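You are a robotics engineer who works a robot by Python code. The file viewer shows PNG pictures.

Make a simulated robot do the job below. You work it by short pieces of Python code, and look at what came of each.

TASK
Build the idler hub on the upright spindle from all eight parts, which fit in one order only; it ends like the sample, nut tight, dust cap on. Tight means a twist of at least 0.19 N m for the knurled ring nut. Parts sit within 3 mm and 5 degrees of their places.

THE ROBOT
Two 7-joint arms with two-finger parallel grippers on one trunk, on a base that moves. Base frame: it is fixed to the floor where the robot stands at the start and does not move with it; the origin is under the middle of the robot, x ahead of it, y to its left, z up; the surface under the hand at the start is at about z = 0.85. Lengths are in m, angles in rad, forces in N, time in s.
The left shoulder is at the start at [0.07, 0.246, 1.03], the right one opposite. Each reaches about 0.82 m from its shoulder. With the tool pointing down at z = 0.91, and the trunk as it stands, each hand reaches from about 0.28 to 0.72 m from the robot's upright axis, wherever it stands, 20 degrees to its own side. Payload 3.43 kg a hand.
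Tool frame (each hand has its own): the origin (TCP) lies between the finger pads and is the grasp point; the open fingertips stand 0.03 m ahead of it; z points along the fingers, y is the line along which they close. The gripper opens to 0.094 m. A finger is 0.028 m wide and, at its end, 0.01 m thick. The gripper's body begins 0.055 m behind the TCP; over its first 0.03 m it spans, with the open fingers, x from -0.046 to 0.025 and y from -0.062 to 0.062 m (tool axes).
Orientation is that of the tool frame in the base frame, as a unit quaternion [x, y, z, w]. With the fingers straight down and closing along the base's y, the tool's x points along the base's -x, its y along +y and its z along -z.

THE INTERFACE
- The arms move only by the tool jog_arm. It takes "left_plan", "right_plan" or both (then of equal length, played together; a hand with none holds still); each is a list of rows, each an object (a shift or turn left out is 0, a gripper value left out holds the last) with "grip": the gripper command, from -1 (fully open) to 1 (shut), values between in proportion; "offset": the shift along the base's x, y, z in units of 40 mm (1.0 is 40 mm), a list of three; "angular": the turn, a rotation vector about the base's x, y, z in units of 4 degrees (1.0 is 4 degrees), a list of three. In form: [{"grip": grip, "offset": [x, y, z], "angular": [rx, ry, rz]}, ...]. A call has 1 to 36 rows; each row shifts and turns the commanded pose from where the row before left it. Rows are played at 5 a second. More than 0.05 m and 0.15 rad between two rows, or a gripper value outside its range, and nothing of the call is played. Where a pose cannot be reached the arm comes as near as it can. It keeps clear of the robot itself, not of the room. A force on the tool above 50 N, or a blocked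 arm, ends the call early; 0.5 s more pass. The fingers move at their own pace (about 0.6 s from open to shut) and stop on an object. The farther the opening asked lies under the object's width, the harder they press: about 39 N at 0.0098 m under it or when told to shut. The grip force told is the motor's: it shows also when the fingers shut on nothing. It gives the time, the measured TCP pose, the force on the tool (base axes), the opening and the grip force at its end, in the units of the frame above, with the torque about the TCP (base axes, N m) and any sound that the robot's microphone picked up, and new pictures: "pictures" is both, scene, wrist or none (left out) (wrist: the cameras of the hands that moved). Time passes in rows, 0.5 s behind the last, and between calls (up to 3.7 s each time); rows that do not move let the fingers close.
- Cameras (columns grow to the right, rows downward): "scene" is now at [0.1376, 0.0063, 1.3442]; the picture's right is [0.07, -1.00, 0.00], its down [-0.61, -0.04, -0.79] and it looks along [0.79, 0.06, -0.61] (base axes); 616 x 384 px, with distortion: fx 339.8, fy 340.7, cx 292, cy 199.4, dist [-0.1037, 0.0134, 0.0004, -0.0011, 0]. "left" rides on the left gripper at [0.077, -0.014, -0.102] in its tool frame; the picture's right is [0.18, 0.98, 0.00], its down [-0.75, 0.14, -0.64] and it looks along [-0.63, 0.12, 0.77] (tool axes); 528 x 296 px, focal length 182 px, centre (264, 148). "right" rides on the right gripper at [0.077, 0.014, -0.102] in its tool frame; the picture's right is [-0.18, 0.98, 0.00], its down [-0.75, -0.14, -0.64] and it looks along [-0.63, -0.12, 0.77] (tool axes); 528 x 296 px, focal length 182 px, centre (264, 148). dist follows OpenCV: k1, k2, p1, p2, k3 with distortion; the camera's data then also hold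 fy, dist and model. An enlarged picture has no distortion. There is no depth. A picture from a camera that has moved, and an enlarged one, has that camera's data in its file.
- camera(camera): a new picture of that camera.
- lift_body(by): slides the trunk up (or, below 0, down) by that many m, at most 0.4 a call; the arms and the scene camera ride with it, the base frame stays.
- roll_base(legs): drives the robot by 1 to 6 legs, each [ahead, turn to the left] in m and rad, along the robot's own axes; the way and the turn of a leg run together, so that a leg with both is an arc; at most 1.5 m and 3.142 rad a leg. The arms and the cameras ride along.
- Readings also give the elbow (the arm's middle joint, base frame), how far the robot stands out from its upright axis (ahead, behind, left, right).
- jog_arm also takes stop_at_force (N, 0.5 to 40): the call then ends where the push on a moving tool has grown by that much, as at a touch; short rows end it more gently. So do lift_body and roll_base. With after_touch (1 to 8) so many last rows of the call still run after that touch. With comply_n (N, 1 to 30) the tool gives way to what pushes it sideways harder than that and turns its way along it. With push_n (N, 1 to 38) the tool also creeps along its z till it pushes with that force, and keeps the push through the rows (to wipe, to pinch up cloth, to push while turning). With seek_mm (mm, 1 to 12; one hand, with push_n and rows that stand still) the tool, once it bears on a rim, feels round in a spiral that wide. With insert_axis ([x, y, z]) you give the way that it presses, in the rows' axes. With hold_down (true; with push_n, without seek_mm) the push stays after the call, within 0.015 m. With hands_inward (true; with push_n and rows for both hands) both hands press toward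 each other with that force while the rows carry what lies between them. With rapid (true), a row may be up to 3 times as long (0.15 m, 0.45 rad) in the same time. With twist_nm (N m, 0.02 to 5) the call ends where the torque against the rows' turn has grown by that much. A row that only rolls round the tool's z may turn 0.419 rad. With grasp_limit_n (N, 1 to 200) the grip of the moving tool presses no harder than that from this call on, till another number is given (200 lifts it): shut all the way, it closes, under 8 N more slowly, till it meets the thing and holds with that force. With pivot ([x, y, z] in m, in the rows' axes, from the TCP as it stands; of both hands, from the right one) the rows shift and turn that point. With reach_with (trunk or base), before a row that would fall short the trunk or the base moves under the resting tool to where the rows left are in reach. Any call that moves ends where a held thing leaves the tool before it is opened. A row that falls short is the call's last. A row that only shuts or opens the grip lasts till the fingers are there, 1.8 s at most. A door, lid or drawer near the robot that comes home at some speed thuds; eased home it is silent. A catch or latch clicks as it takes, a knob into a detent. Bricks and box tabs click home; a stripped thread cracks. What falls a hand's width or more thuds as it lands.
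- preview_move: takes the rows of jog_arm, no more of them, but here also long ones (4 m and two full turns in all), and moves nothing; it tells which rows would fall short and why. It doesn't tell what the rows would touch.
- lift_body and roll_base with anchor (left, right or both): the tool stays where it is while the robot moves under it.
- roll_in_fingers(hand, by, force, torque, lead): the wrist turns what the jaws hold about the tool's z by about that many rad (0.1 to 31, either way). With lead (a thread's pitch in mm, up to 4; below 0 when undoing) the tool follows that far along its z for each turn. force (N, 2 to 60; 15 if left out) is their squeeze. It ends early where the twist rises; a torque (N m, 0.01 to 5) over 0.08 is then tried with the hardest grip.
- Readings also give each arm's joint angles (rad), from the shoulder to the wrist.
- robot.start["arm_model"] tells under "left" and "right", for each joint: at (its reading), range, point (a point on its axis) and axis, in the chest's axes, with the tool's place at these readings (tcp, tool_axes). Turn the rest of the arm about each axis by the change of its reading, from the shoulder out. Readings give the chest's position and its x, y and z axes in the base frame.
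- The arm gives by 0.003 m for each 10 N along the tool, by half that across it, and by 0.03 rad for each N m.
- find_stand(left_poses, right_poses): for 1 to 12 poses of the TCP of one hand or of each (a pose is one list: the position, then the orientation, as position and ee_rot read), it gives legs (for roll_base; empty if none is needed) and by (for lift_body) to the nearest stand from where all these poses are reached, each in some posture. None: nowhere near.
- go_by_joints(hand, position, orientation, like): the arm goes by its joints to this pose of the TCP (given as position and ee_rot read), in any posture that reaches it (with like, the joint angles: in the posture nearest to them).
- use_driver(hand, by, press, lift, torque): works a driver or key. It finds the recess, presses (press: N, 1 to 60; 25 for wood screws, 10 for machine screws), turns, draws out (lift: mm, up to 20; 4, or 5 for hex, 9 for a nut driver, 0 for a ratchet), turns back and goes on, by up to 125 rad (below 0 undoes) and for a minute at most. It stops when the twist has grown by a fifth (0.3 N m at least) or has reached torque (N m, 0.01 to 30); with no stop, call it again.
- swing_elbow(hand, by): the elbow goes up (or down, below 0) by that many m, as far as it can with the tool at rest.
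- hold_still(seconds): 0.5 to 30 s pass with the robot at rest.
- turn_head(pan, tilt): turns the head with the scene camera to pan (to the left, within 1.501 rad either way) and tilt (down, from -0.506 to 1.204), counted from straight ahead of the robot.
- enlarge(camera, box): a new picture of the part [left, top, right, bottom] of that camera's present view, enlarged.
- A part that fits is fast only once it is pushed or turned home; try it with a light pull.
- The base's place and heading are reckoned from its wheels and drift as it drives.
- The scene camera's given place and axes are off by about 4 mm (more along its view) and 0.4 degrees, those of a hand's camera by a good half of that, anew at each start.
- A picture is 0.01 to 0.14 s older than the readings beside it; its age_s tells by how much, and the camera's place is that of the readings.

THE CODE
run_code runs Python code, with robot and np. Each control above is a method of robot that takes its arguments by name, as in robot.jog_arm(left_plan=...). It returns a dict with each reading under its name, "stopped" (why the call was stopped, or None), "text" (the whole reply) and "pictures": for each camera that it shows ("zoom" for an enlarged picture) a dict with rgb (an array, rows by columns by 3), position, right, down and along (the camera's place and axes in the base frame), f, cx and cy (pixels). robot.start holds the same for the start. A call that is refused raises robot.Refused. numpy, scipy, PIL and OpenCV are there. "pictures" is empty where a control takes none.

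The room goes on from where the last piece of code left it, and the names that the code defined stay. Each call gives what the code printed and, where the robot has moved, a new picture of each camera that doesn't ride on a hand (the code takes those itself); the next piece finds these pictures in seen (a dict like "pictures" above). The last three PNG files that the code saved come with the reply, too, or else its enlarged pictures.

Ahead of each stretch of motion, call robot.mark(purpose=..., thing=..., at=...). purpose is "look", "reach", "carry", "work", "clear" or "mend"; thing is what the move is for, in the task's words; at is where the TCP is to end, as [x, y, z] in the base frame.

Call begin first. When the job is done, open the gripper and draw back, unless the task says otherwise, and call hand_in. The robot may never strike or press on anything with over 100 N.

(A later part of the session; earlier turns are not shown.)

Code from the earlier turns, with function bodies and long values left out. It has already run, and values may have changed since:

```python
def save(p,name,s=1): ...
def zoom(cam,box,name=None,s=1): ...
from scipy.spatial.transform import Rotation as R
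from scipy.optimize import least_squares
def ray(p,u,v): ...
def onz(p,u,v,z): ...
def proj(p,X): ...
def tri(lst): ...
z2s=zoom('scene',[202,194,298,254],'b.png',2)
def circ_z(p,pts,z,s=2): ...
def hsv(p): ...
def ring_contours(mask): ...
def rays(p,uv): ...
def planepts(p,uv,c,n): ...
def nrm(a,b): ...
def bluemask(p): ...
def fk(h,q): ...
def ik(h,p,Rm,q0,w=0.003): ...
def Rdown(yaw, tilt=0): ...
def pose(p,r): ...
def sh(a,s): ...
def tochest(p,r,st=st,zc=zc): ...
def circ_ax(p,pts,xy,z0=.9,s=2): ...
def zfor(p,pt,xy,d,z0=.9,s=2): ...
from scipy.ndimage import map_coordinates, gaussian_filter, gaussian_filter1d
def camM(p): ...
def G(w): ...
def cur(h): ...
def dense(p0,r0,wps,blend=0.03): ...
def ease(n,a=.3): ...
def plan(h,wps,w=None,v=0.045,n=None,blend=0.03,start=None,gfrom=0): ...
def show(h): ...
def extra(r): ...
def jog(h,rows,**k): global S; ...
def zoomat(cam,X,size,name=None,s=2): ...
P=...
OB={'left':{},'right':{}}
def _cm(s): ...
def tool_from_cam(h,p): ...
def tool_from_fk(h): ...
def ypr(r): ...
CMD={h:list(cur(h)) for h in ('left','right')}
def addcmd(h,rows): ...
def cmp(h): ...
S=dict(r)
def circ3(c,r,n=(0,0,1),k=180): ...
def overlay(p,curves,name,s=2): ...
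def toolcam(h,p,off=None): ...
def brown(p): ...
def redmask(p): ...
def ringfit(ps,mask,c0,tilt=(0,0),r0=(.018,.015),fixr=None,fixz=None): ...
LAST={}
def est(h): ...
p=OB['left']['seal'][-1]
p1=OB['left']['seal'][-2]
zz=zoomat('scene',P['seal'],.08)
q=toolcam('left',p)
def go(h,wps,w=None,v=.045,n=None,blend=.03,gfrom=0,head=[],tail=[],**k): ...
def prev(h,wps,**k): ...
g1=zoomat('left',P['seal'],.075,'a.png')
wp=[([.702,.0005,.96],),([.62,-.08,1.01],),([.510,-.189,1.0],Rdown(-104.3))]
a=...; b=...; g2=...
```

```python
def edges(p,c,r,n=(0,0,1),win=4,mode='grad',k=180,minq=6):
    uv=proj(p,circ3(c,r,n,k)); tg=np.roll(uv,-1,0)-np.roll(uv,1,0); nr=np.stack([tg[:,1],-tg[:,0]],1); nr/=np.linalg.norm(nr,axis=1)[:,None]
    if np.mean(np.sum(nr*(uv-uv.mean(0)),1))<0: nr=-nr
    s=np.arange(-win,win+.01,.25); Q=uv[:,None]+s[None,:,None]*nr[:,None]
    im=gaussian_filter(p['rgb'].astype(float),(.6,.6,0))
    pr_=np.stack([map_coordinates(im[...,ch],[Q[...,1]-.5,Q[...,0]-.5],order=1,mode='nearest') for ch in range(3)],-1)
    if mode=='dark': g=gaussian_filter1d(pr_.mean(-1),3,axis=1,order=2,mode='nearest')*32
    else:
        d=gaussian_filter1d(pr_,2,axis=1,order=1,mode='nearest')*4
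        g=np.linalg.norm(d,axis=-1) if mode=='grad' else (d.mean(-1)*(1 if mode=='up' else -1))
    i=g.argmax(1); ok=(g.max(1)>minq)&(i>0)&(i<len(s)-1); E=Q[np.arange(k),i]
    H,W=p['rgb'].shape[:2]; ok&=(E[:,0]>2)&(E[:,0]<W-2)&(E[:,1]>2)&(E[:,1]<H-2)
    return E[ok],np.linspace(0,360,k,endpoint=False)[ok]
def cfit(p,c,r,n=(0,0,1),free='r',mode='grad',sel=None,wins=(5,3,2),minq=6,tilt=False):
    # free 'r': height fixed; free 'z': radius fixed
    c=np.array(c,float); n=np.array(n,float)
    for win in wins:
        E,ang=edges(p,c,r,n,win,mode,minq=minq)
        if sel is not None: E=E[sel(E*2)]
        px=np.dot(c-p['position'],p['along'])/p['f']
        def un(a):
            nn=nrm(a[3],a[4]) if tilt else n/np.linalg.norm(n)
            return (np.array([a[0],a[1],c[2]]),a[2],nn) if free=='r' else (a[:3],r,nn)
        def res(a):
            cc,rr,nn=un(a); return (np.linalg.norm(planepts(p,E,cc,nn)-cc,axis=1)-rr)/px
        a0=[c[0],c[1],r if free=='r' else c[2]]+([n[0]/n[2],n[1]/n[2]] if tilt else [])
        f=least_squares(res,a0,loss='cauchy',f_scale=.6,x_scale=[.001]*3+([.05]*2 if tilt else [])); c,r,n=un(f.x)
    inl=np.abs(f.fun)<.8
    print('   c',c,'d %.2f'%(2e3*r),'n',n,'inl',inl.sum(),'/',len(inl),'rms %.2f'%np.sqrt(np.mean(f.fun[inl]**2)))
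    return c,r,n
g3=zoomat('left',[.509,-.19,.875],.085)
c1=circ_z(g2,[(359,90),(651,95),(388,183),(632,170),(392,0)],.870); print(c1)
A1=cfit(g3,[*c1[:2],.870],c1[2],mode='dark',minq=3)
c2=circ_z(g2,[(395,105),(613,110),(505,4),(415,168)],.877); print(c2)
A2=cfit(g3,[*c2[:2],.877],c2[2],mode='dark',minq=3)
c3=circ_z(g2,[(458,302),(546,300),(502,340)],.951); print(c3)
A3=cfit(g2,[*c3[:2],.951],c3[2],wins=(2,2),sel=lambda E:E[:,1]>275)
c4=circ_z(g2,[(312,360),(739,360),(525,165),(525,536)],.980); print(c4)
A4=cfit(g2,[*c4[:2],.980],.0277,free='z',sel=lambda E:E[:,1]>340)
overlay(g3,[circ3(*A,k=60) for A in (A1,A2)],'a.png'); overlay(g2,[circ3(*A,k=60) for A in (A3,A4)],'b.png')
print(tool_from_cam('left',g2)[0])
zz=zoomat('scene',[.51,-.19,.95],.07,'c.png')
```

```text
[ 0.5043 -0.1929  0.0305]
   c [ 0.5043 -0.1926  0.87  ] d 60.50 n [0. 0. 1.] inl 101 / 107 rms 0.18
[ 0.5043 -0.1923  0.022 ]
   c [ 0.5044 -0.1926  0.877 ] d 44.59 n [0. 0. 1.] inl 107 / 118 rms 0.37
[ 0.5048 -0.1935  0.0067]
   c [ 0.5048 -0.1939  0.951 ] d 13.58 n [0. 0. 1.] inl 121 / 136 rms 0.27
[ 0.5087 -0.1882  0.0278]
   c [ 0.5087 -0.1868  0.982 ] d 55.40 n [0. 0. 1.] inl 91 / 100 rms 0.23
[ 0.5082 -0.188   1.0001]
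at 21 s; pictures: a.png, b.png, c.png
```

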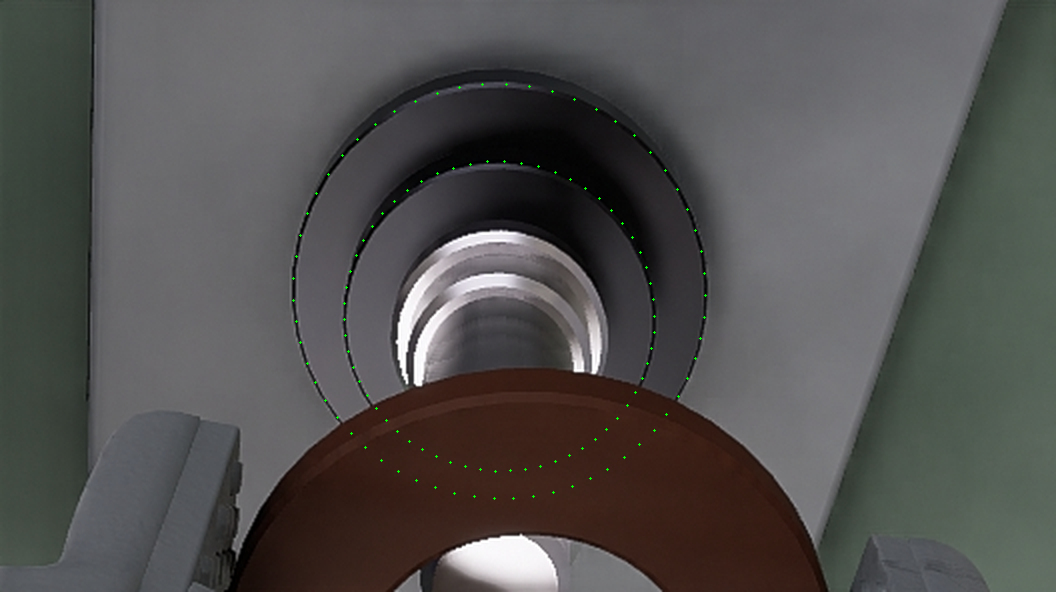

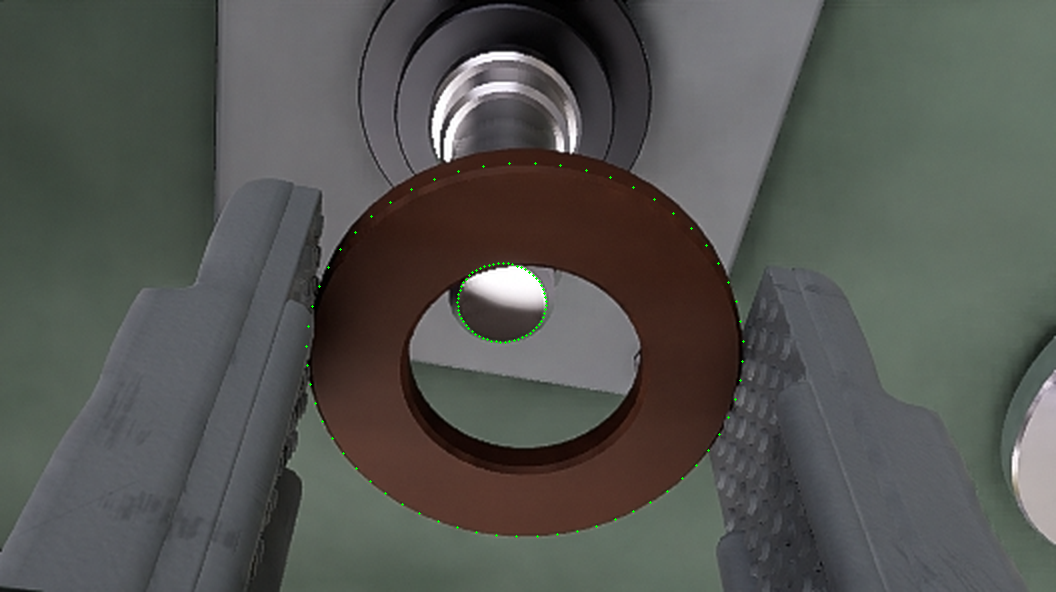

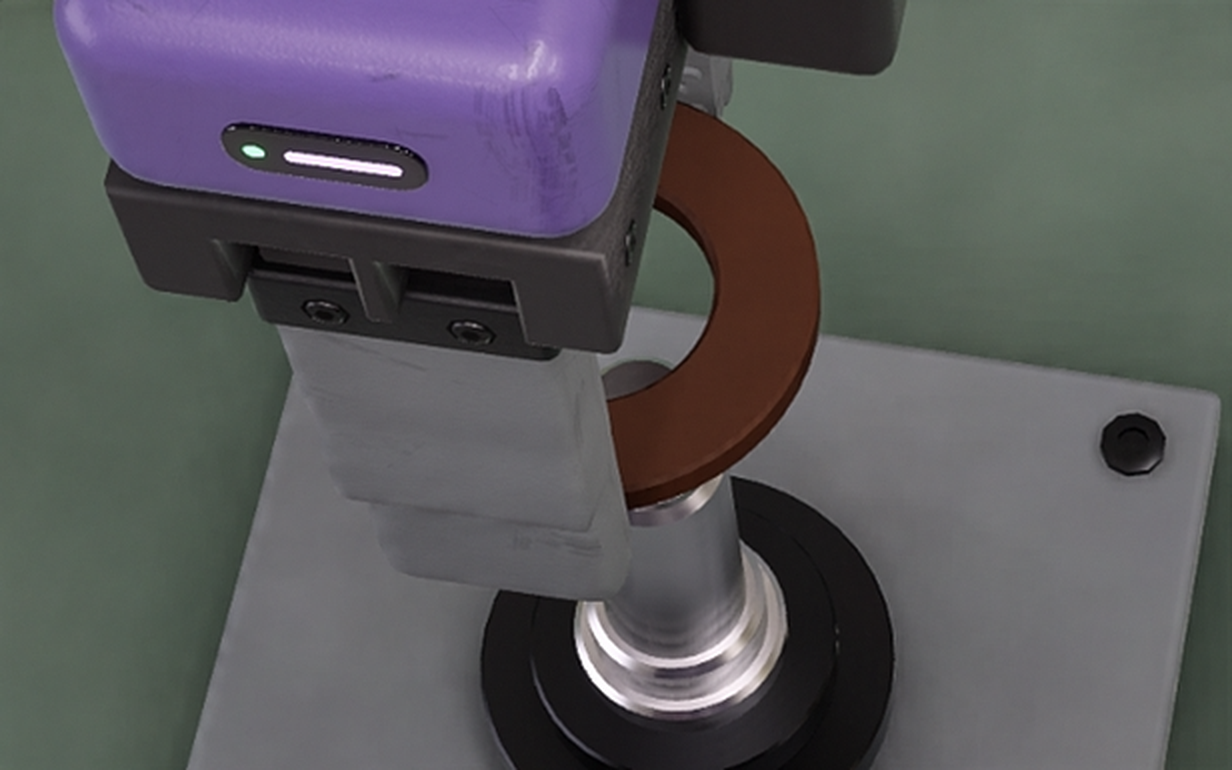

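```python
robot.mark(purpose='carry',thing='seal ring',at=[.5058,-.193,.904])
go('left',[([.5058,-.193,.98],),([.5058,-.193,.918],)],v=.015,blend=.01)
a,b=est('left')
g2=zoomat('left',a+[0,0,-.022],.07,'a.png')
zz=zoomat('scene',[.51,-.19,.89],.07,'c.png')
```

```text
left p [ 0.5061 -0.1928  0.9179] ypr [-104.38    0.16   -0.02] F [0.6, -0.5, -0.6] T [0.01, 0.0, 0.0] w 0.0547 gf 38.9 q [2.538, -0.15, 0.812, 2.004, -0.342, -0.792, -0.567] stop: None
  > left joints allow a turn about the tool's z of: [3.84, -0.698]
  est [ 0.5051 -0.1931  0.9176] [-104.3     0.04   -0.01] cmd [ 0.5058 -0.193   0.918 ] [-104.3    0.     0. ]
at 24 s; pictures: scene, a.png, c.png
```

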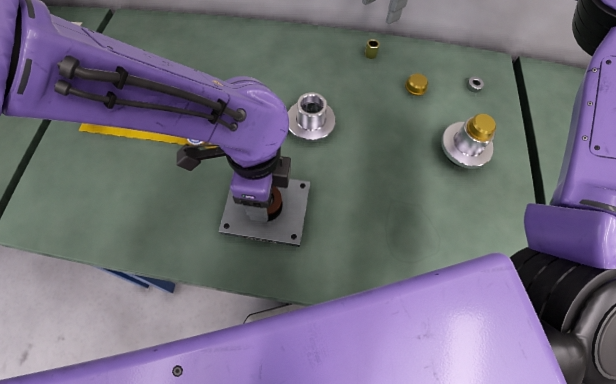

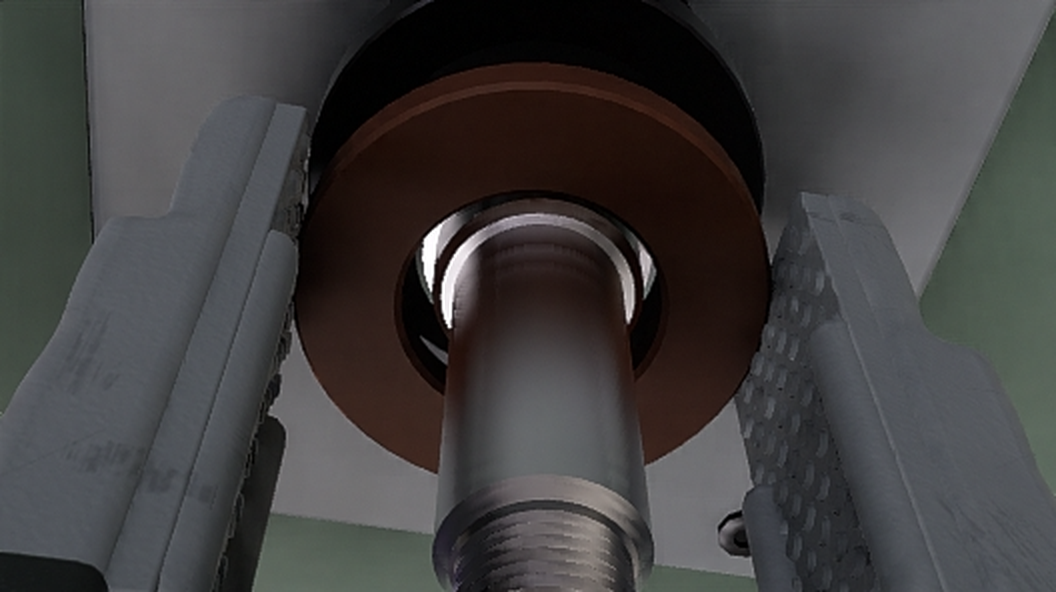

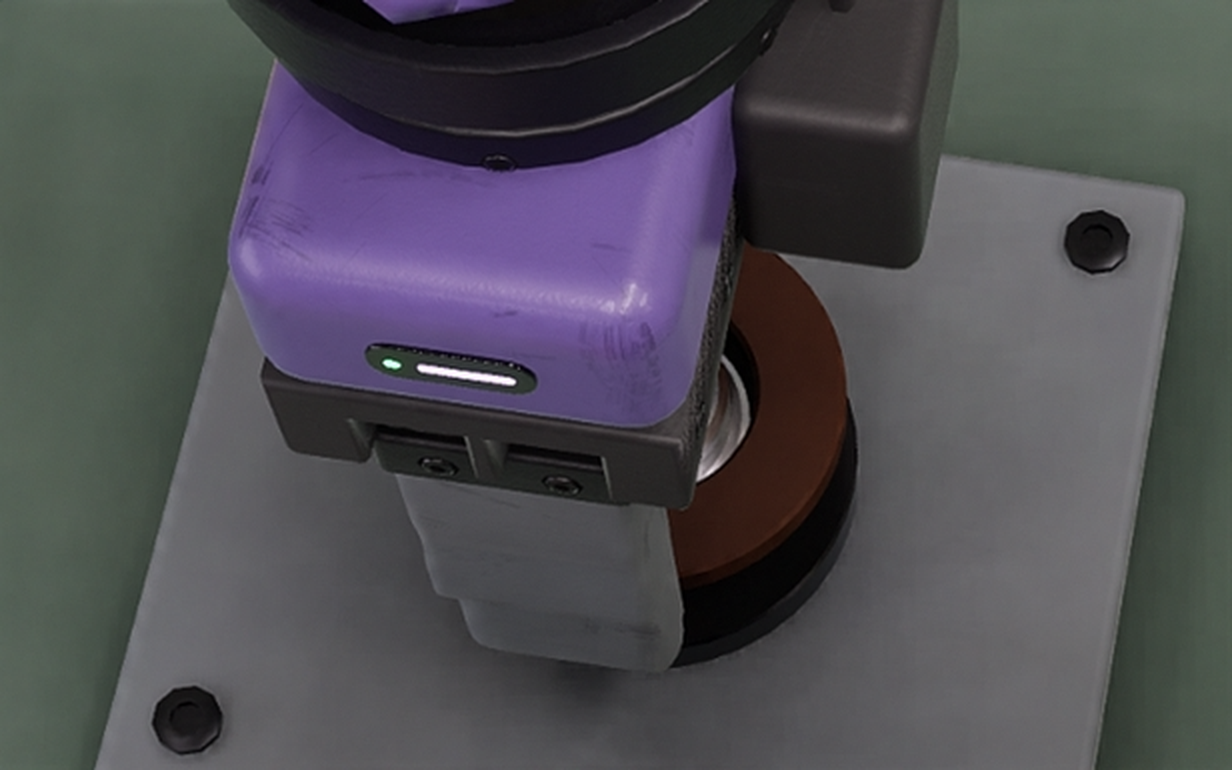

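```python
tc=tool_from_cam('left',g2)[0]; print(tc)
zt=tc[2]-.020
print(circ_z(g2,[(296,300),(770,300),(530,81),(438,473),(646,465),(340,400),(725,400)],zt))
print(circ_z(g2,[(402,297),(659,290),(530,192)],zt-.0005))
print('b60',circ_z(g2,[(311,150),(765,180),(413,0),(672,0),(335,77),(740,78)],.872))
print('seat25',circ_z(g2,[(441,300),(638,305),(540,213)],.8935))
print('shaft',circ_z(g2,[(433,555),(654,552),(545,475)],.9385))
g3=zoomat('left',[.505,-.192,.87],.15,'a.png')
g4=zoomat('left',[.505,-.192,.94],.03,'b.png')
A1=cfit(g3,[.5045,-.192,.872],.03,sel=lambda E:E[:,1]<290,minq=3)
```

```text
[ 0.5047 -0.1936  0.9173]
[ 0.5053 -0.1936  0.0278]
[ 0.505  -0.1938  0.0152]
b60 [ 0.5061 -0.1921  0.03  ]
seat25 [ 0.506  -0.1949  0.0119]
shaft [ 0.5062 -0.1943  0.0102]
   c [ 0.5057 -0.1945  0.872 ] d 61.36 n [0. 0. 1.] inl 79 / 79 rms 0.28
at 24 s; pictures: a.png, b.png
```

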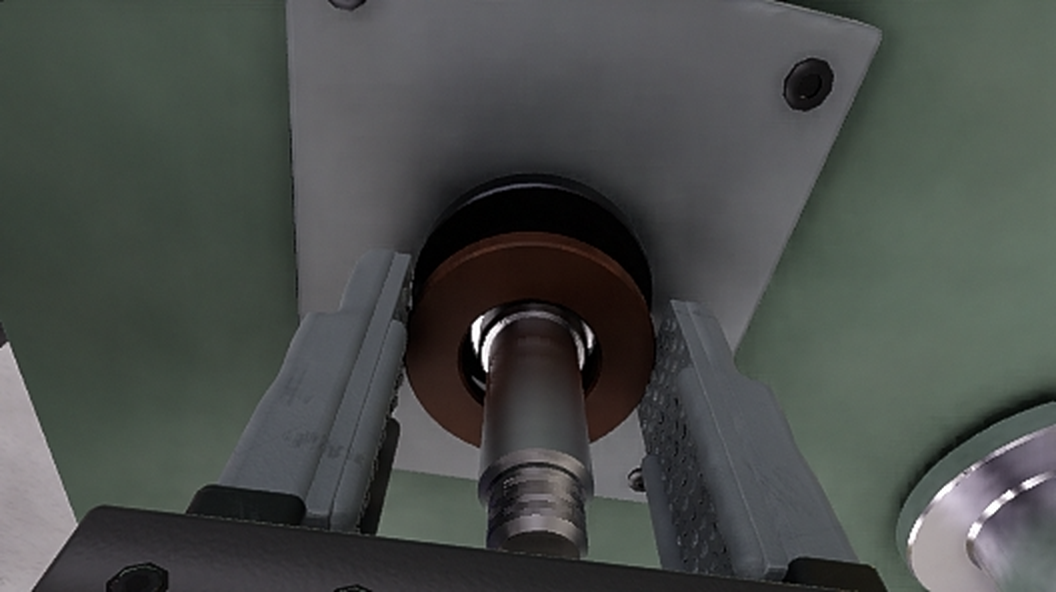

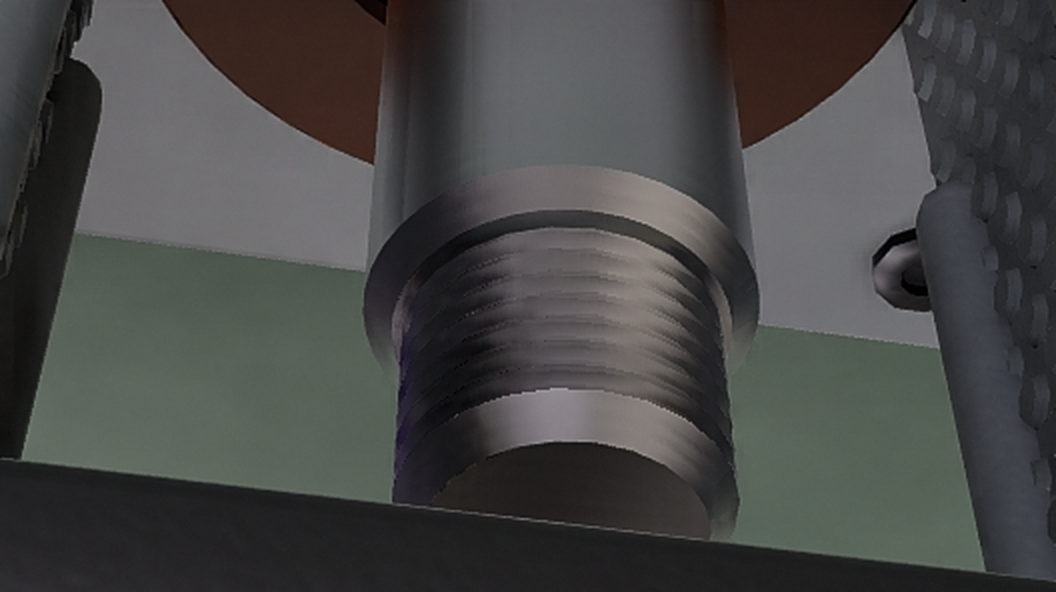

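```python
def axis_from_sil(p,L,Rr,d,s=2):
    def az(pts):
        D=rays(p,np.array(pts)/s); return np.arctan2(D[:,1],D[:,0])
    a,b=az(L),az(Rr); h=abs(a.mean()-b.mean())/2; m=(a.mean()+b.mean())/2; dist=d/2/np.sin(h)
    return p['position'][:2]+dist*np.array([np.cos(m),np.sin(m)]),np.degrees(a),np.degrees(b)
print(axis_from_sil(g4,[(385,30),(368,260)],[(727,30),(756,270)],.020))
print(axis_from_sil(g4,[(395,420)],[(736,440)],.016))
for z in (.9385,.94): print(z,circ_z(g4,[(364,305),(759,305),(565,164),(420,210),(710,212)],z))
```

```text
(array([ 0.5062, -0.1926]), array([-100.4439, -100.2895]), array([-85.5778, -85.4657]))
(array([ 0.5064, -0.1916]), array([-98.8342]), array([-86.8066]))
0.9385 [ 0.5062 -0.1942  0.0102]
0.94 [ 0.5063 -0.1928  0.01  ]
at 24 s; pictures: none, as the robot has not moved
```

```python
r=go('left',[([.5068,-.1926,.914],),([.5068,-.1926,.900],)],v=.003,blend=.002,stop_at_force=10)
print(r['text'])
a,b=est('left')
g2=zoomat('left',a+[0,0,-.022],.07,'a.png')
```

```text
left p [ 0.5071 -0.192   0.9095] ypr [-104.22    0.16   -0.02] F [0.4, 0.0, 0.9] T [0.01, 0.01, 0.02] w 0.0547 gf 39.3 q [2.519, -0.168, 0.798, 1.998, -0.358, -0.766, -0.572] stop: stopped in row 9 (left hand): the force on the tool changed by as much as was asked; the commanded pose now lies on the row's line, as far along as the tool got
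  > left joints allow a turn about the tool's z of: [3.316, -0.524]
  > stopped in row 9 (left hand): the force on the tool changed by as much as was asked; the commanded pose now lies on the row's line, as far along as the tool got
  est [ 0.5062 -0.192   0.9085] [-104.31    0.06   -0.01] cmd [ 0.5068 -0.1926  0.9   ] [-104.3    0.     0. ]
  (cmd uncertain)
t: 25.8
left_position: [0.5071, -0.192, 0.9095]
left_ee_rot: [0.789, 0.614, 0.001, -0.001]
left_ft_force: [0.4, 0.0, 0.9]
left_torque: [0.01, 0.01, 0.02]
left_width: 0.0547
left_finger_force: 39.3
left_joint angles: [2.519, -0.168, 0.798, 1.998, -0.358, -0.766, -0.572]
left_elbow: [0.3828, -0.0058, 1.348]
right_position: [0.8285, -0.4404, 1.0193]
right_ee_rot: [0.501, 0.866, 0.001, -0.002]
right_ft_force: [0.8, 0.3, 0.1]
right_torque: [0.01, 0.02, -0.02]
right_width: 0.0549
right_finger_force: 0.1
right_joint angles: [2.087, 0.614, 0.853, 1.091, 1.599, 1.735, -2.178]
right_elbow: [0.5171, -0.5631, 1.235]
left joints allow a turn about the tool's z of: [3.316, -0.524]
trunk travel left (down, up): [-0.711, 0.129]
robot x, y, heading: [0.1624, -0.2187, 0.165]
stands out: [0.677, 0.272, 0.309, 0.471]
chest position: [0.1624, -0.221, 1.1303]
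chest axes: [[0.9867, 0.1625, -0.0001], [-0.1625, 0.9867, 0.0], [0.0001, 0.0, 1.0]]
head pan, tilt: [-0.25, 1.148]
stopped in row 9 (left hand): the force on the tool changed by as much as was asked; the commanded pose now lies on the row's line, as far along as the tool got
at 26 s; pictures: scene, a.png
```

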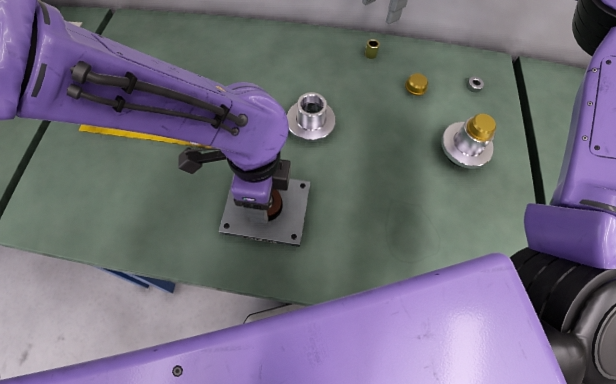

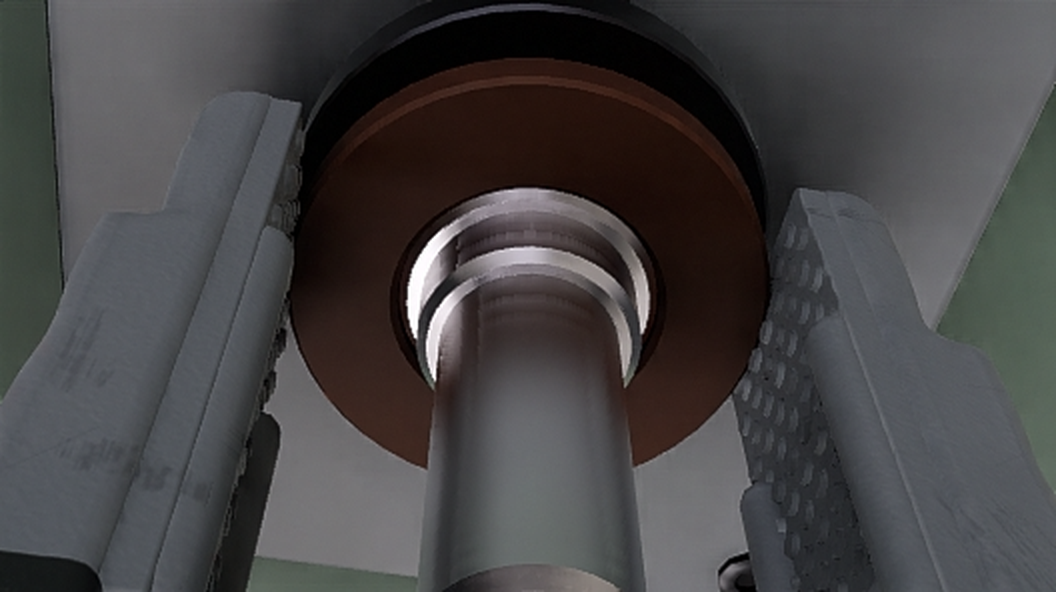

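```python
robot.mark(purpose='work',thing='seal ring',at=[.5068,-.1926,.905])
r=jog('left',[{}]*6,push_n=25)
a,b=est('left'); print(a,ypr(b))
g2=zoomat('left',a+[0,0,-.022],.07,'a.png')
zz=zoomat('scene',[.51,-.19,.88],.07,'c.png')
```

```text
left p [ 0.5071 -0.192   0.9094] ypr [-104.22    0.      0.  ] F [-0.7, 2.4, 24.4] T [0.03, 0.24, -0.01] w 0.0547 gf 38.8 q [2.513, -0.169, 0.794, 1.991, -0.358, -0.766, -0.574] stop: None
  > left_mean force: [-0.42, 2.52, 19.43]
  > right_mean force: [-0.07, 0.06, 0.04]
  > left joints allow a turn about the tool's z of: [3.142, -0.349]
[ 0.5069 -0.192   0.9081] [-104.25   -0.03    0.02]
at 27 s; pictures: scene, a.png, c.png
```

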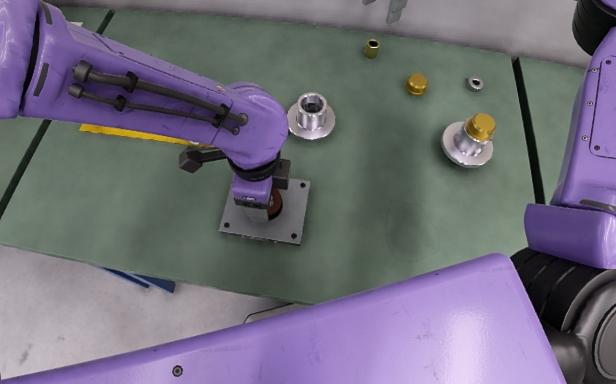

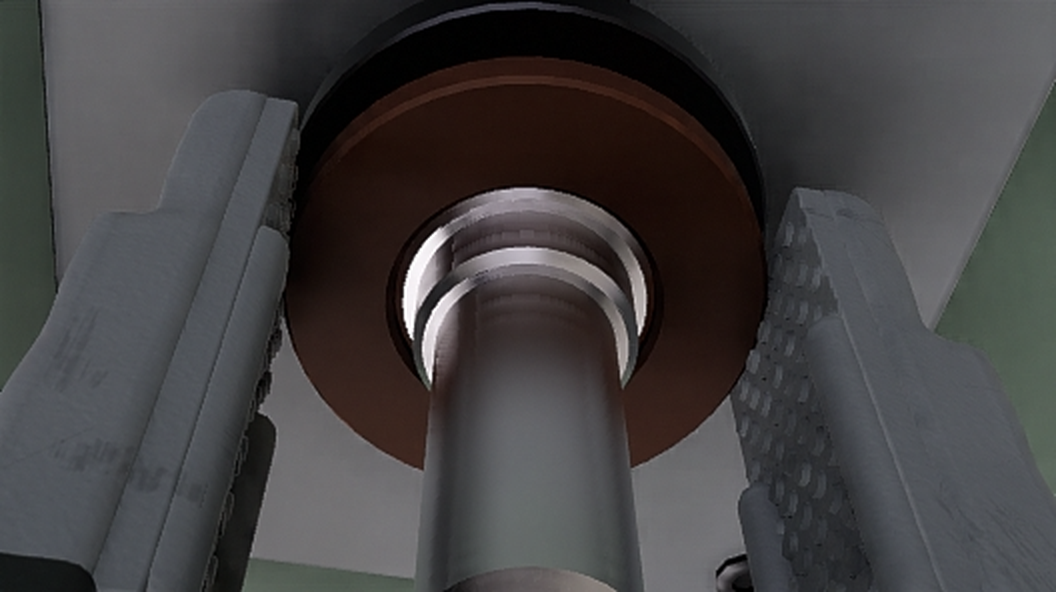

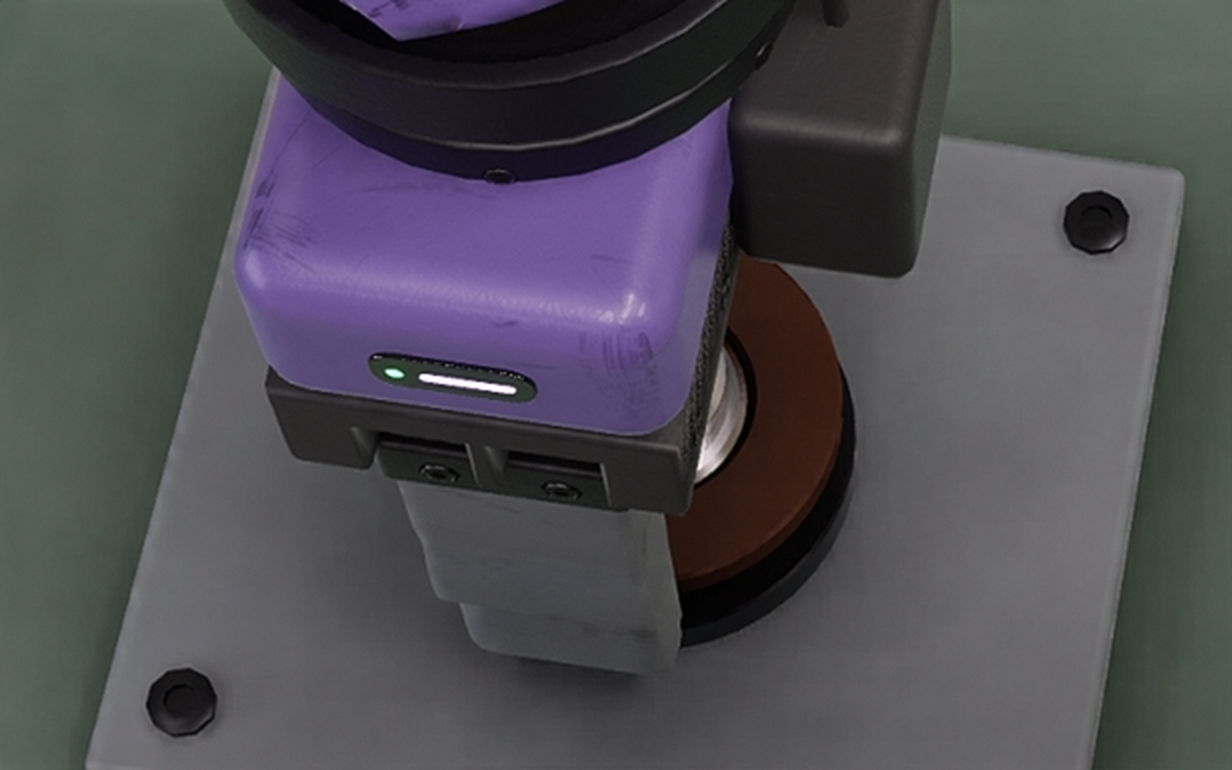

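```python
ax=axis_from_sil(g2,[(428,420),(416,580)],[(626,420),(638,580)],.020); print(ax); ax=ax[0]
for n,pt,d in [('b60 rim',(530,3),.060),('seal bottom',(528,57),.055),('seal top',(528,83),.054),('seal id',(526,186),.031),('seat30 top',(526,203),.027),('seat25 ch',(526,247),.025),('seat25 top',(526,265),.022),('shaft base',(526,277),.020),('shaft ch',(528,568),.020)]:
    print(n,round(zfor(g2,pt,ax,d,.86),4))
print(tool_from_cam('left',g2)[0])
# steps in the earlier side-on scene picture
t2=circ_z(z2s,[(508,113),(611,103),(562,74),(557,142)],.948)
for n,pt,d in [('plate',(612,721),.060),('b60',(610,688),.060),('b44',(606,607),.044),('s30 base',(604,565),.030),('s30 ch',(603,543),.030),('s25 base',(601,514),.025),('s25 ch',(598,487),.025),('s20 base',(597,458),.020),('s20 ch',(565,244),.020),('thr',(558,162),.016)]:
    print(n,round(zfor(z2s,pt,t2[:2],d,.84),4))
```

```text
(array([ 0.5063, -0.1922]), array([-100.9722, -100.7496]), array([-86.1348, -86.4191]))
b60 rim 0.8724
seal bottom 0.8815
seal top 0.8871
seal id 0.8875
seat30 top 0.8369
seat25 ch 0.8521
seat25 top 0.8597
shaft base 0.8645
shaft ch 0.9206
[ 0.5056 -0.1918  0.9081]
plate 0.8586
b60 0.8658
b44 0.8224
s30 base 0.8402
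s30 ch 0.8451
s25 base 0.8543
s25 ch 0.8603
s20 base 0.8692
s20 ch 0.9133
thr 0.9308
at 27 s; pictures: none, as the robot has not moved
```

```python
def zfor(p,pt,xy,d,near=True,s=2):
    o,D=ray(p,pt[0]/s,pt[1]/s); e=o[:2]-xy; A=D[:2]@D[:2]; B=e@D[:2]; C=e@e-d*d/4
    t=(-B+(-1 if near else 1)*np.sqrt(max(B*B-A*C,0)))/A; return round(float(o[2]+t*D[2]),4)
for n,pt,d in [('b60 rim',(530,3),.060),('seal bottom',(528,57),.055),('seal top',(528,83),.054),('seal id',(526,186),.031),('seat30 top',(526,203),.027),('seat25 ch',(526,247),.025),('seat25 top',(526,265),.022),('shaft base',(526,277),.020),('shaft ch',(528,568),.020)]:
    print(n,zfor(g2,pt,ax,d))
for n,pt,d in [('plate',(612,721),.060),('b60',(610,688),.060),('b44',(606,607),.044),('s30 base',(604,565),.030),('s30 ch',(603,543),.030),('s25 base',(601,514),.025),('s25 ch',(598,487),.025),('s20 base',(597,458),.020),('s20 ch',(565,244),.020),('thr',(558,162),.016)]:
    print(n,zfor(z2s,pt,t2[:2],d))
```

```text
b60 rim 0.8724
seal bottom 0.8815
seal top 0.8871
seal id 0.8875
seat30 top 0.8876
seat25 ch 0.8954
seat25 top 0.8965
shaft base 0.8973
shaft ch 0.9408
plate 0.8586
b60 0.8658
b44 0.8736
s30 base 0.8743
s30 ch 0.879
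s25 base 0.8822
s25 ch 0.8878
s20 base 0.891
s20 ch 0.9329
thr 0.9459
at 27 s; pictures: none, as the robot has not moved
```

```python
for z in (.024,.026,.028):
    A=[onz(toolcam('left',OB['left']['seal'][-1]),u/2,v/2,z) for u,v in [(245,114),(872,221),(805,400)]];B=[onz(toolcam('left',g1),u/2,v/2,z) for u,v in [(326,127),(787,207),(729,390)]]
    print(z,A[1]-A[0],B[1]-B[0],(A[1]+A[2])/2,(A[0]+A[1])/2,(B[0]+B[1])/2)
pb=OB['left']['blue'][1]
print(cfit(pb,[.6667,-.0666,.872],.0208,n=nrm(-.4115,.108),sel=lambda E:E[:,0]-E[:,1]<280))
robot.mark(purpose='clear',thing='seal ring',at=[.5068,-.1926,1.0])
jog('left',[{'grip':G(.064)}])
a,b=est('left'); print(a,ypr(b))
CMD['left']=[np.array([.5068,-.1926,a[2]]),Rdown(-104.3)]
nb=nrm(-.413,.110); RB=Rdown(-15,np.degrees(np.arccos(nb[2])))
cb=np.array([.6655,-.069,.869])
hov=cb+nb*(.023+.045)
wp=[([.5068,-.1926,1.01],),([.57,-.13,1.02],Rdown(-60,10)),(hov+nb*.03,RB),(hov,RB)]
if prev('left',wp):
    robot.mark(purpose='reach',thing='blue (inner) bearing',at=list(map(float,hov)))
    go('left',wp,blend=.02)
    g2=zoomat('left',cb,.06,'a.png'); OB['left']['blue'].append(g2)
    zz=zoomat('scene',[.51,-.19,.90],.09,'c.png')
```

```text
0.024 [0.0004 0.0752 0.    ] [0.0001 0.0556 0.    ] [0.005 0.038 0.024] [ 0.0185 -0.      0.024 ] [0.0183 0.     0.024 ]
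0.026 [0.0004 0.0764 0.    ] [0.0001 0.0565 0.    ] [0.0039 0.0388 0.026 ] [0.0176 0.0002 0.026 ] [0.0174 0.0002 0.026 ]
0.028 [0.0004 0.0776 0.    ] [0.0001 0.0574 0.    ] [0.0027 0.0397 0.028 ] [0.0167 0.0004 0.028 ] [0.0165 0.0004 0.028 ]
   c [ 0.6668 -0.0665  0.872 ] d 40.76 n [-0.3787  0.0994  0.9202] inl 82 / 90 rms 0.29
(array([ 0.6668, -0.0665,  0.872 ]), np.float64(0.020381819185009704), array([-0.3787,  0.0994,  0.9202]))
left p [ 0.5082 -0.1929  0.907 ] ypr [-104.22    0.16   -0.02] F [-0.3, 0.4, 0.0] T [-0.03, -0.03, 0.0] w 0.0636 gf 0.1 q [2.519, -0.169, 0.796, 1.997, -0.358, -0.766, -0.572] stop: None
  > left_mean force: [0.15, 0.49, 0.13]
  > right_mean force: [-0.19, -0.07, -0.24]
  > left joints allow a turn about the tool's z of: [3.316, -0.524]
[ 0.5071 -0.1917  0.9078] [-104.26    0.11   -0.  ]
18 every row is in reach
left p [ 0.6407 -0.0634  0.9229] ypr [-15.1  -23.     0.38] F [0.5, -0.7, -0.2] T [-0.01, 0.03, 0.03] w 0.0636 gf 0.1 q [2.615, -0.162, 0.33, 2.016, -0.014, -0.204, 0.047] stop: None
  > left joints allow a turn about the tool's z of: [4.189, -1.396]
  est [ 0.6392 -0.0622  0.9233] [-15.06 -23.01   0.41] cmd [ 0.6397 -0.0621  0.9315] [-15.   -23.14  -0.  ]
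at 33 s; pictures: scene, a.png, c.png
```

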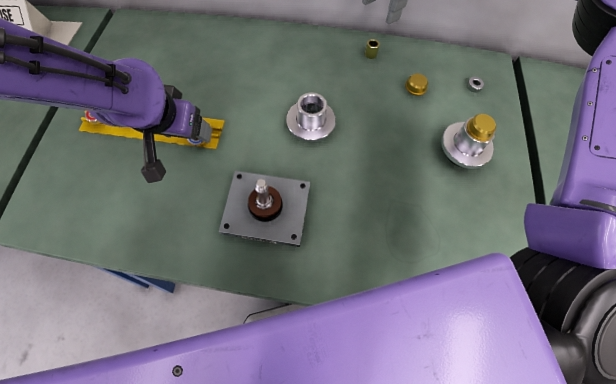

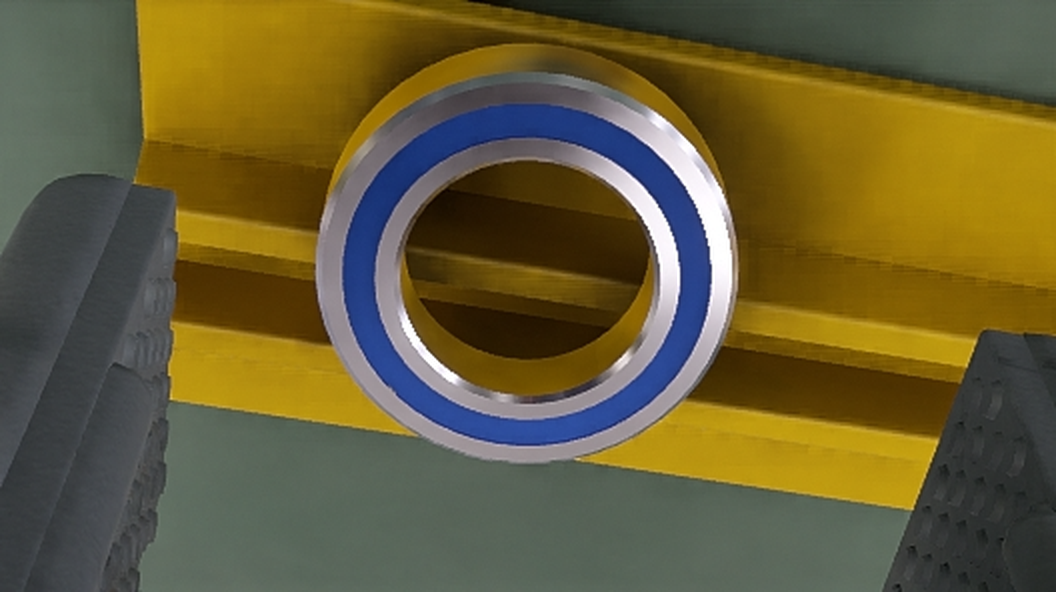

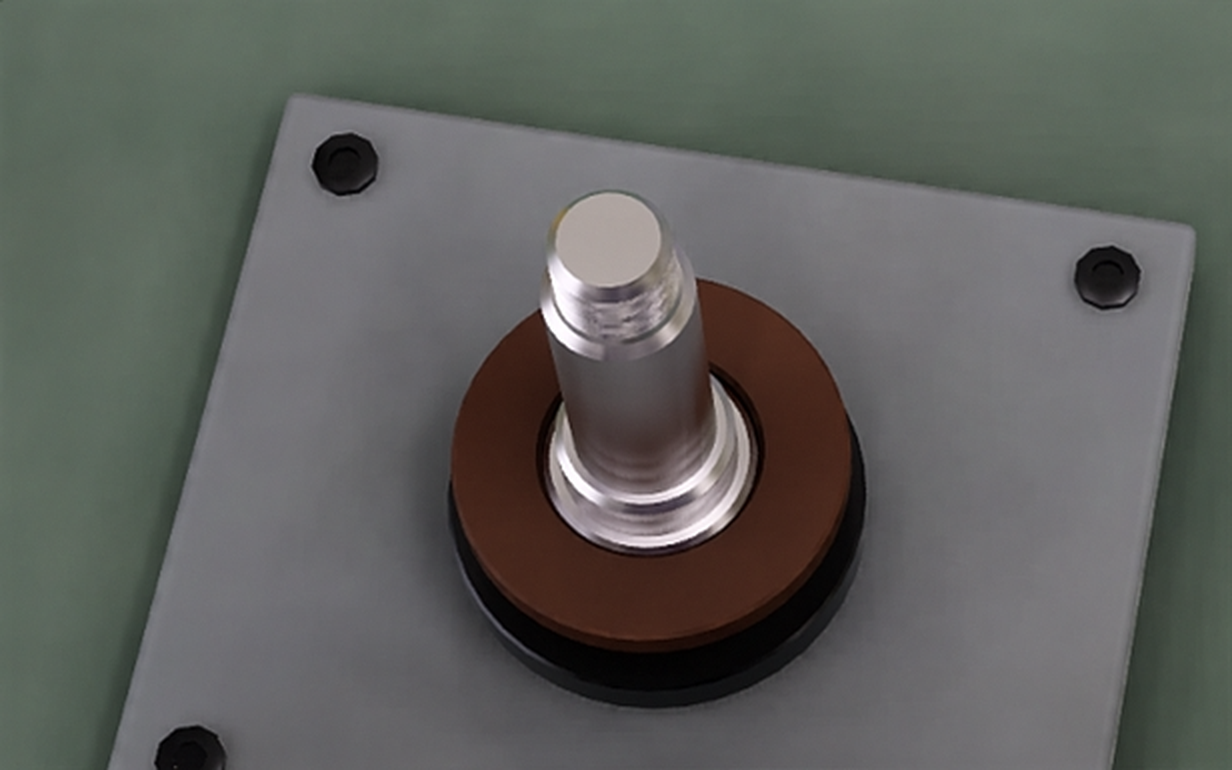

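```python
CMD['left'][0][2]=.9233
q=toolcam('left',g2)
x,_=ringfit([q],bluemask,np.array([0,0,.06]),fixz=.056); print(x,_)
n=nrm(x[3],x[4])
A=cfit(q,x[:3]+[0,0,.0005],.0209,n=n,sel=lambda E:E[:,1]>200,wins=(3,2))
pts=np.array([(316,265),(739,265),(530,71),(527,463)])/2
print(np.linalg.norm(planepts(q,pts,x[:3]+[0,0,.0007],n)-x[:3],axis=1))
pts=np.array([(402,262),(650,262),(527,161),(527,394)])/2
print(np.linalg.norm(planepts(q,pts,x[:3]+[0,0,.0007],n)-x[:3],axis=1))
print('bottom',zfor(q,(530,44),x[:2],.0416))
FC={'left':np.array([.0037,.0002,.026])}
```

```text
[ 0.     -0.002   0.056  -0.0097 -0.0103  0.0181  0.0151] 0.36
   c [ 0.0002 -0.0022  0.0565] d 41.37 n [-0.0097 -0.0103  0.9999] inl 90 / 113 rms 0.37
[0.0208 0.021  0.0209 0.0207]
[0.0125 0.0123 0.0125 0.0124]
bottom 0.0642
at 33 s; pictures: none, as the robot has not moved
```

```python
Rt=CMD['left'][1]; tgt=CMD['left'][0]+Rt.apply([-.004,-.002,.038]); Rn=Rt*R.from_rotvec([.005,-.005,0])
robot.mark(purpose='reach',thing='blue (inner) bearing',at=list(map(float,tgt)))
go('left',[(tgt,Rn)],v=.014)
a,b=est('left')
g2=zoomat('left',a+b.apply([0,0,.02]),.06,'a.png')
print(ringfit([toolcam('left',g2)],bluemask,np.array([0,0,.02]),fixr=.0334))
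```

```text
left p [ 0.6568 -0.0697  0.8889] ypr [-15.04 -23.49   0.08] F [-0.7, -1.0, 0.1] T [-0.03, -0.01, -0.01] w 0.0636 gf 0.1 q [2.484, -0.202, 0.309, 1.925, -0.028, -0.145, 0.033] stop: None
  > left joints allow a turn about the tool's z of: [4.189, -1.047]
  est [ 0.6569 -0.0689  0.8889] [-14.97 -23.49   0.01] cmd [ 0.6571 -0.0689  0.8899] [-15.   -23.43  -0.29]
(array([ 0.0037,  0.0008,  0.018 , -0.0005, -0.0057,  0.0181,  0.0153]), 0.55)
at 34 s; pictures: scene, a.png
```

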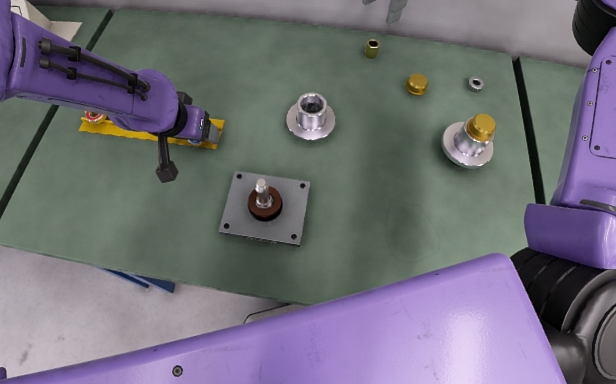

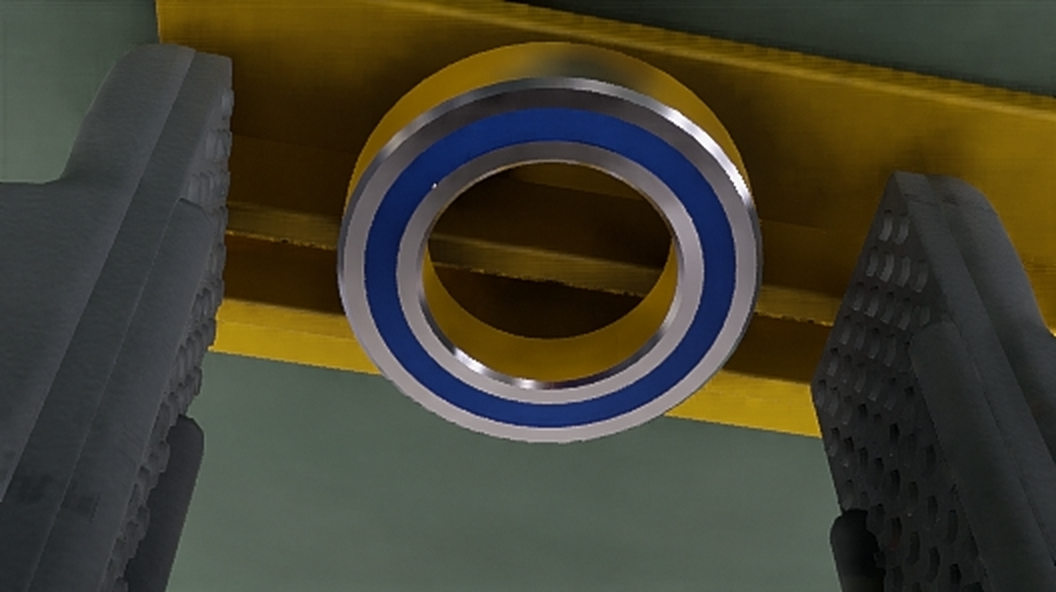

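```python
jog('left',[{'grip':1}])
SP=np.array([.5061,-.1949])
c0=CMD['left'][0]
wp=[(c0+nb*.04,),([.58,-.125,1.0],Rdown(-30,10)),([*SP,1.01],Rdown(-45)),([*SP,.995],)]
if .037<S['left_width']<.044 and prev('left',wp):
    robot.mark(purpose='carry',thing='blue (inner) bearing',at=[*map(float,SP),.915])
    go('left',wp,blend=.02)
    a,b=est('left')
    g2=zoomat('left',a+[0,0,-.04],.085,'a.png')
    print(ringfit([toolcam('left',g2)],bluemask,np.array([0,0,.02]),fixr=.0334))
    print(ringfit([g2],bluemask,a+[0,0,-.02],fixr=.0334))
    zz=zoomat('scene',[.51,-.19,.95],.07,'c.png')
    g3=zoomat('left',[*SP,.885],.085,'b.png')
```

```text
left p [ 0.6564 -0.0698  0.8886] ypr [-15.04 -23.49   0.08] F [-1.0, -0.3, 0.4] T [0.04, 0.0, -0.01] w 0.0407 gf 39.0 q [2.482, -0.204, 0.309, 1.925, -0.028, -0.143, 0.033] stop: None
  > left_mean force: [-0.13, -0.2, 0.13]
  > right_mean force: [-0.01, -0.16, 0.05]
  > left joints allow a turn about the tool's z of: [4.189, -1.047]
10 every row is in reach
left p [ 0.5064 -0.1948  0.9928] ypr [-45.18   0.13   0.32] F [-0.4, 0.1, -0.3] T [-0.02, -0.02, 0.0] w 0.0407 gf 39.1 q [2.752, -0.108, 0.84, 1.986, -0.04, -0.977, 0.335] stop: None
  > left joints allow a turn about the tool's z of: [4.887, -2.967]
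  est [ 0.5055 -0.1952  0.9928] [-45.18   0.09   0.23] cmd [ 0.5061 -0.1949  0.995 ] [-45.   0.   0.]
Traceback (most recent call last):
  File "code34", line 11, in <module>
    print(ringfit([toolcam('left',g2)],bluemask,np.array([0,0,.02]),fixr=.0334))
          ~~~~~~~^^^^^^^^^^^^^^^^^^^^^^^^^^^^^^^^^^^^^^^^^^^^^^^^^^^^^^^^^^^^^^
  File "code19", line 27, in ringfit
    f=least_squares(res,[*c0,*tilt,*r0],loss='soft_l1',x_scale=[.001]*3+[.05]*2+[.001]*2); return f.x,round(float(np.std(f.fun)),2)
  File "code19", line 23, in res
    out+= [(np.linalg.norm(planepts(p,o+.5,c,n)-c,axis=1)+.5*px-a[5])/px,(np.linalg.norm(planepts(p,i+.5,c,n)-c,axis=1)-.5*px-a[6])/px]
                                                                                                    ~^~~
TypeError: unsupported operand type(s) for +: 'NoneType' and 'float'
at 38 s; pictures: scene, a.png
```

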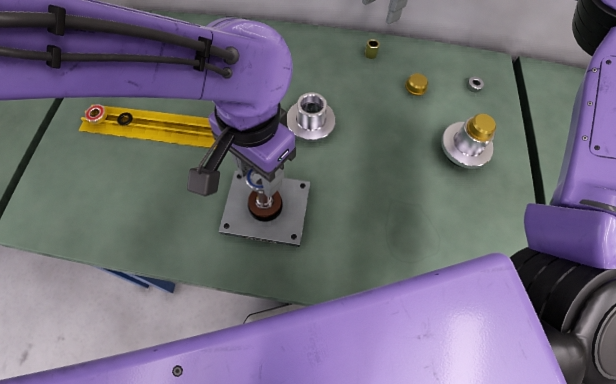

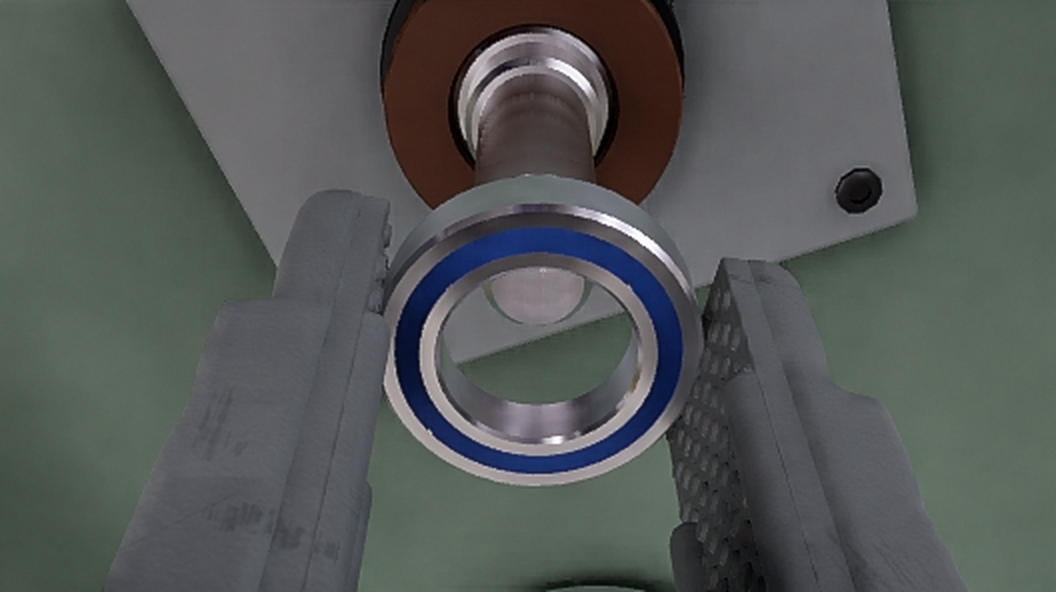

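```python
tc,tr=tool_from_cam('left',g2); print(tc,ypr(tr))
c=tc+tr.apply([.0037,.0002,.018])
B1=cfit(g2,c,.01825,free='z',mode='up',tilt=True); B2=cfit(g2,c,.01515,free='z',mode='down',tilt=True)
print(tr.inv().apply(B1[0]-tc))
g3=zoomat('left',[*SP,.885],.085)
c1=circ_z(g2,[(385,90),(683,95),(430,205),(635,205),(412,0),(655,0)],.8865); print(c1)
A1=cfit(g3,[*c1[:2],.8865],c1[2],sel=lambda E:E[:,1]>270)
c2=circ_z(g2,[(493,288),(584,288),(538,325)],.955); print(c2)
print(axis_from_sil(g2,[(478,135),(474,178)],[(592,135),(595,178)],.020))
overlay(g3,[circ3(*A1,k=60),circ3(*B1,k=60)],'a.png')
zz=zoomat('scene',[.51,-.19,.95],.07,'c.png')
```

```text
[ 0.5054 -0.1955  0.9922] [-45.21   0.06   0.21]
   c [ 0.5034 -0.1928  0.9745] d 36.50 n [0.0077 0.0009 1.    ] inl 157 / 158 rms 0.14
   c [ 0.5034 -0.1929  0.9744] d 30.30 n [ 0.0094 -0.0021  1.    ] inl 177 / 177 rms 0.17
[0.0033 0.0005 0.0177]
[ 0.5024 -0.1926  0.0282]
   c [ 0.5034 -0.1933  0.8865] d 56.09 n [0. 0. 1.] inl 49 / 63 rms 0.21
[ 0.5032 -0.1925  0.0064]
(array([ 0.5028, -0.1927]), array([-41.658 , -41.6571]), array([-26.0927, -26.3442]))
at 38 s; pictures: a.png, c.png
```

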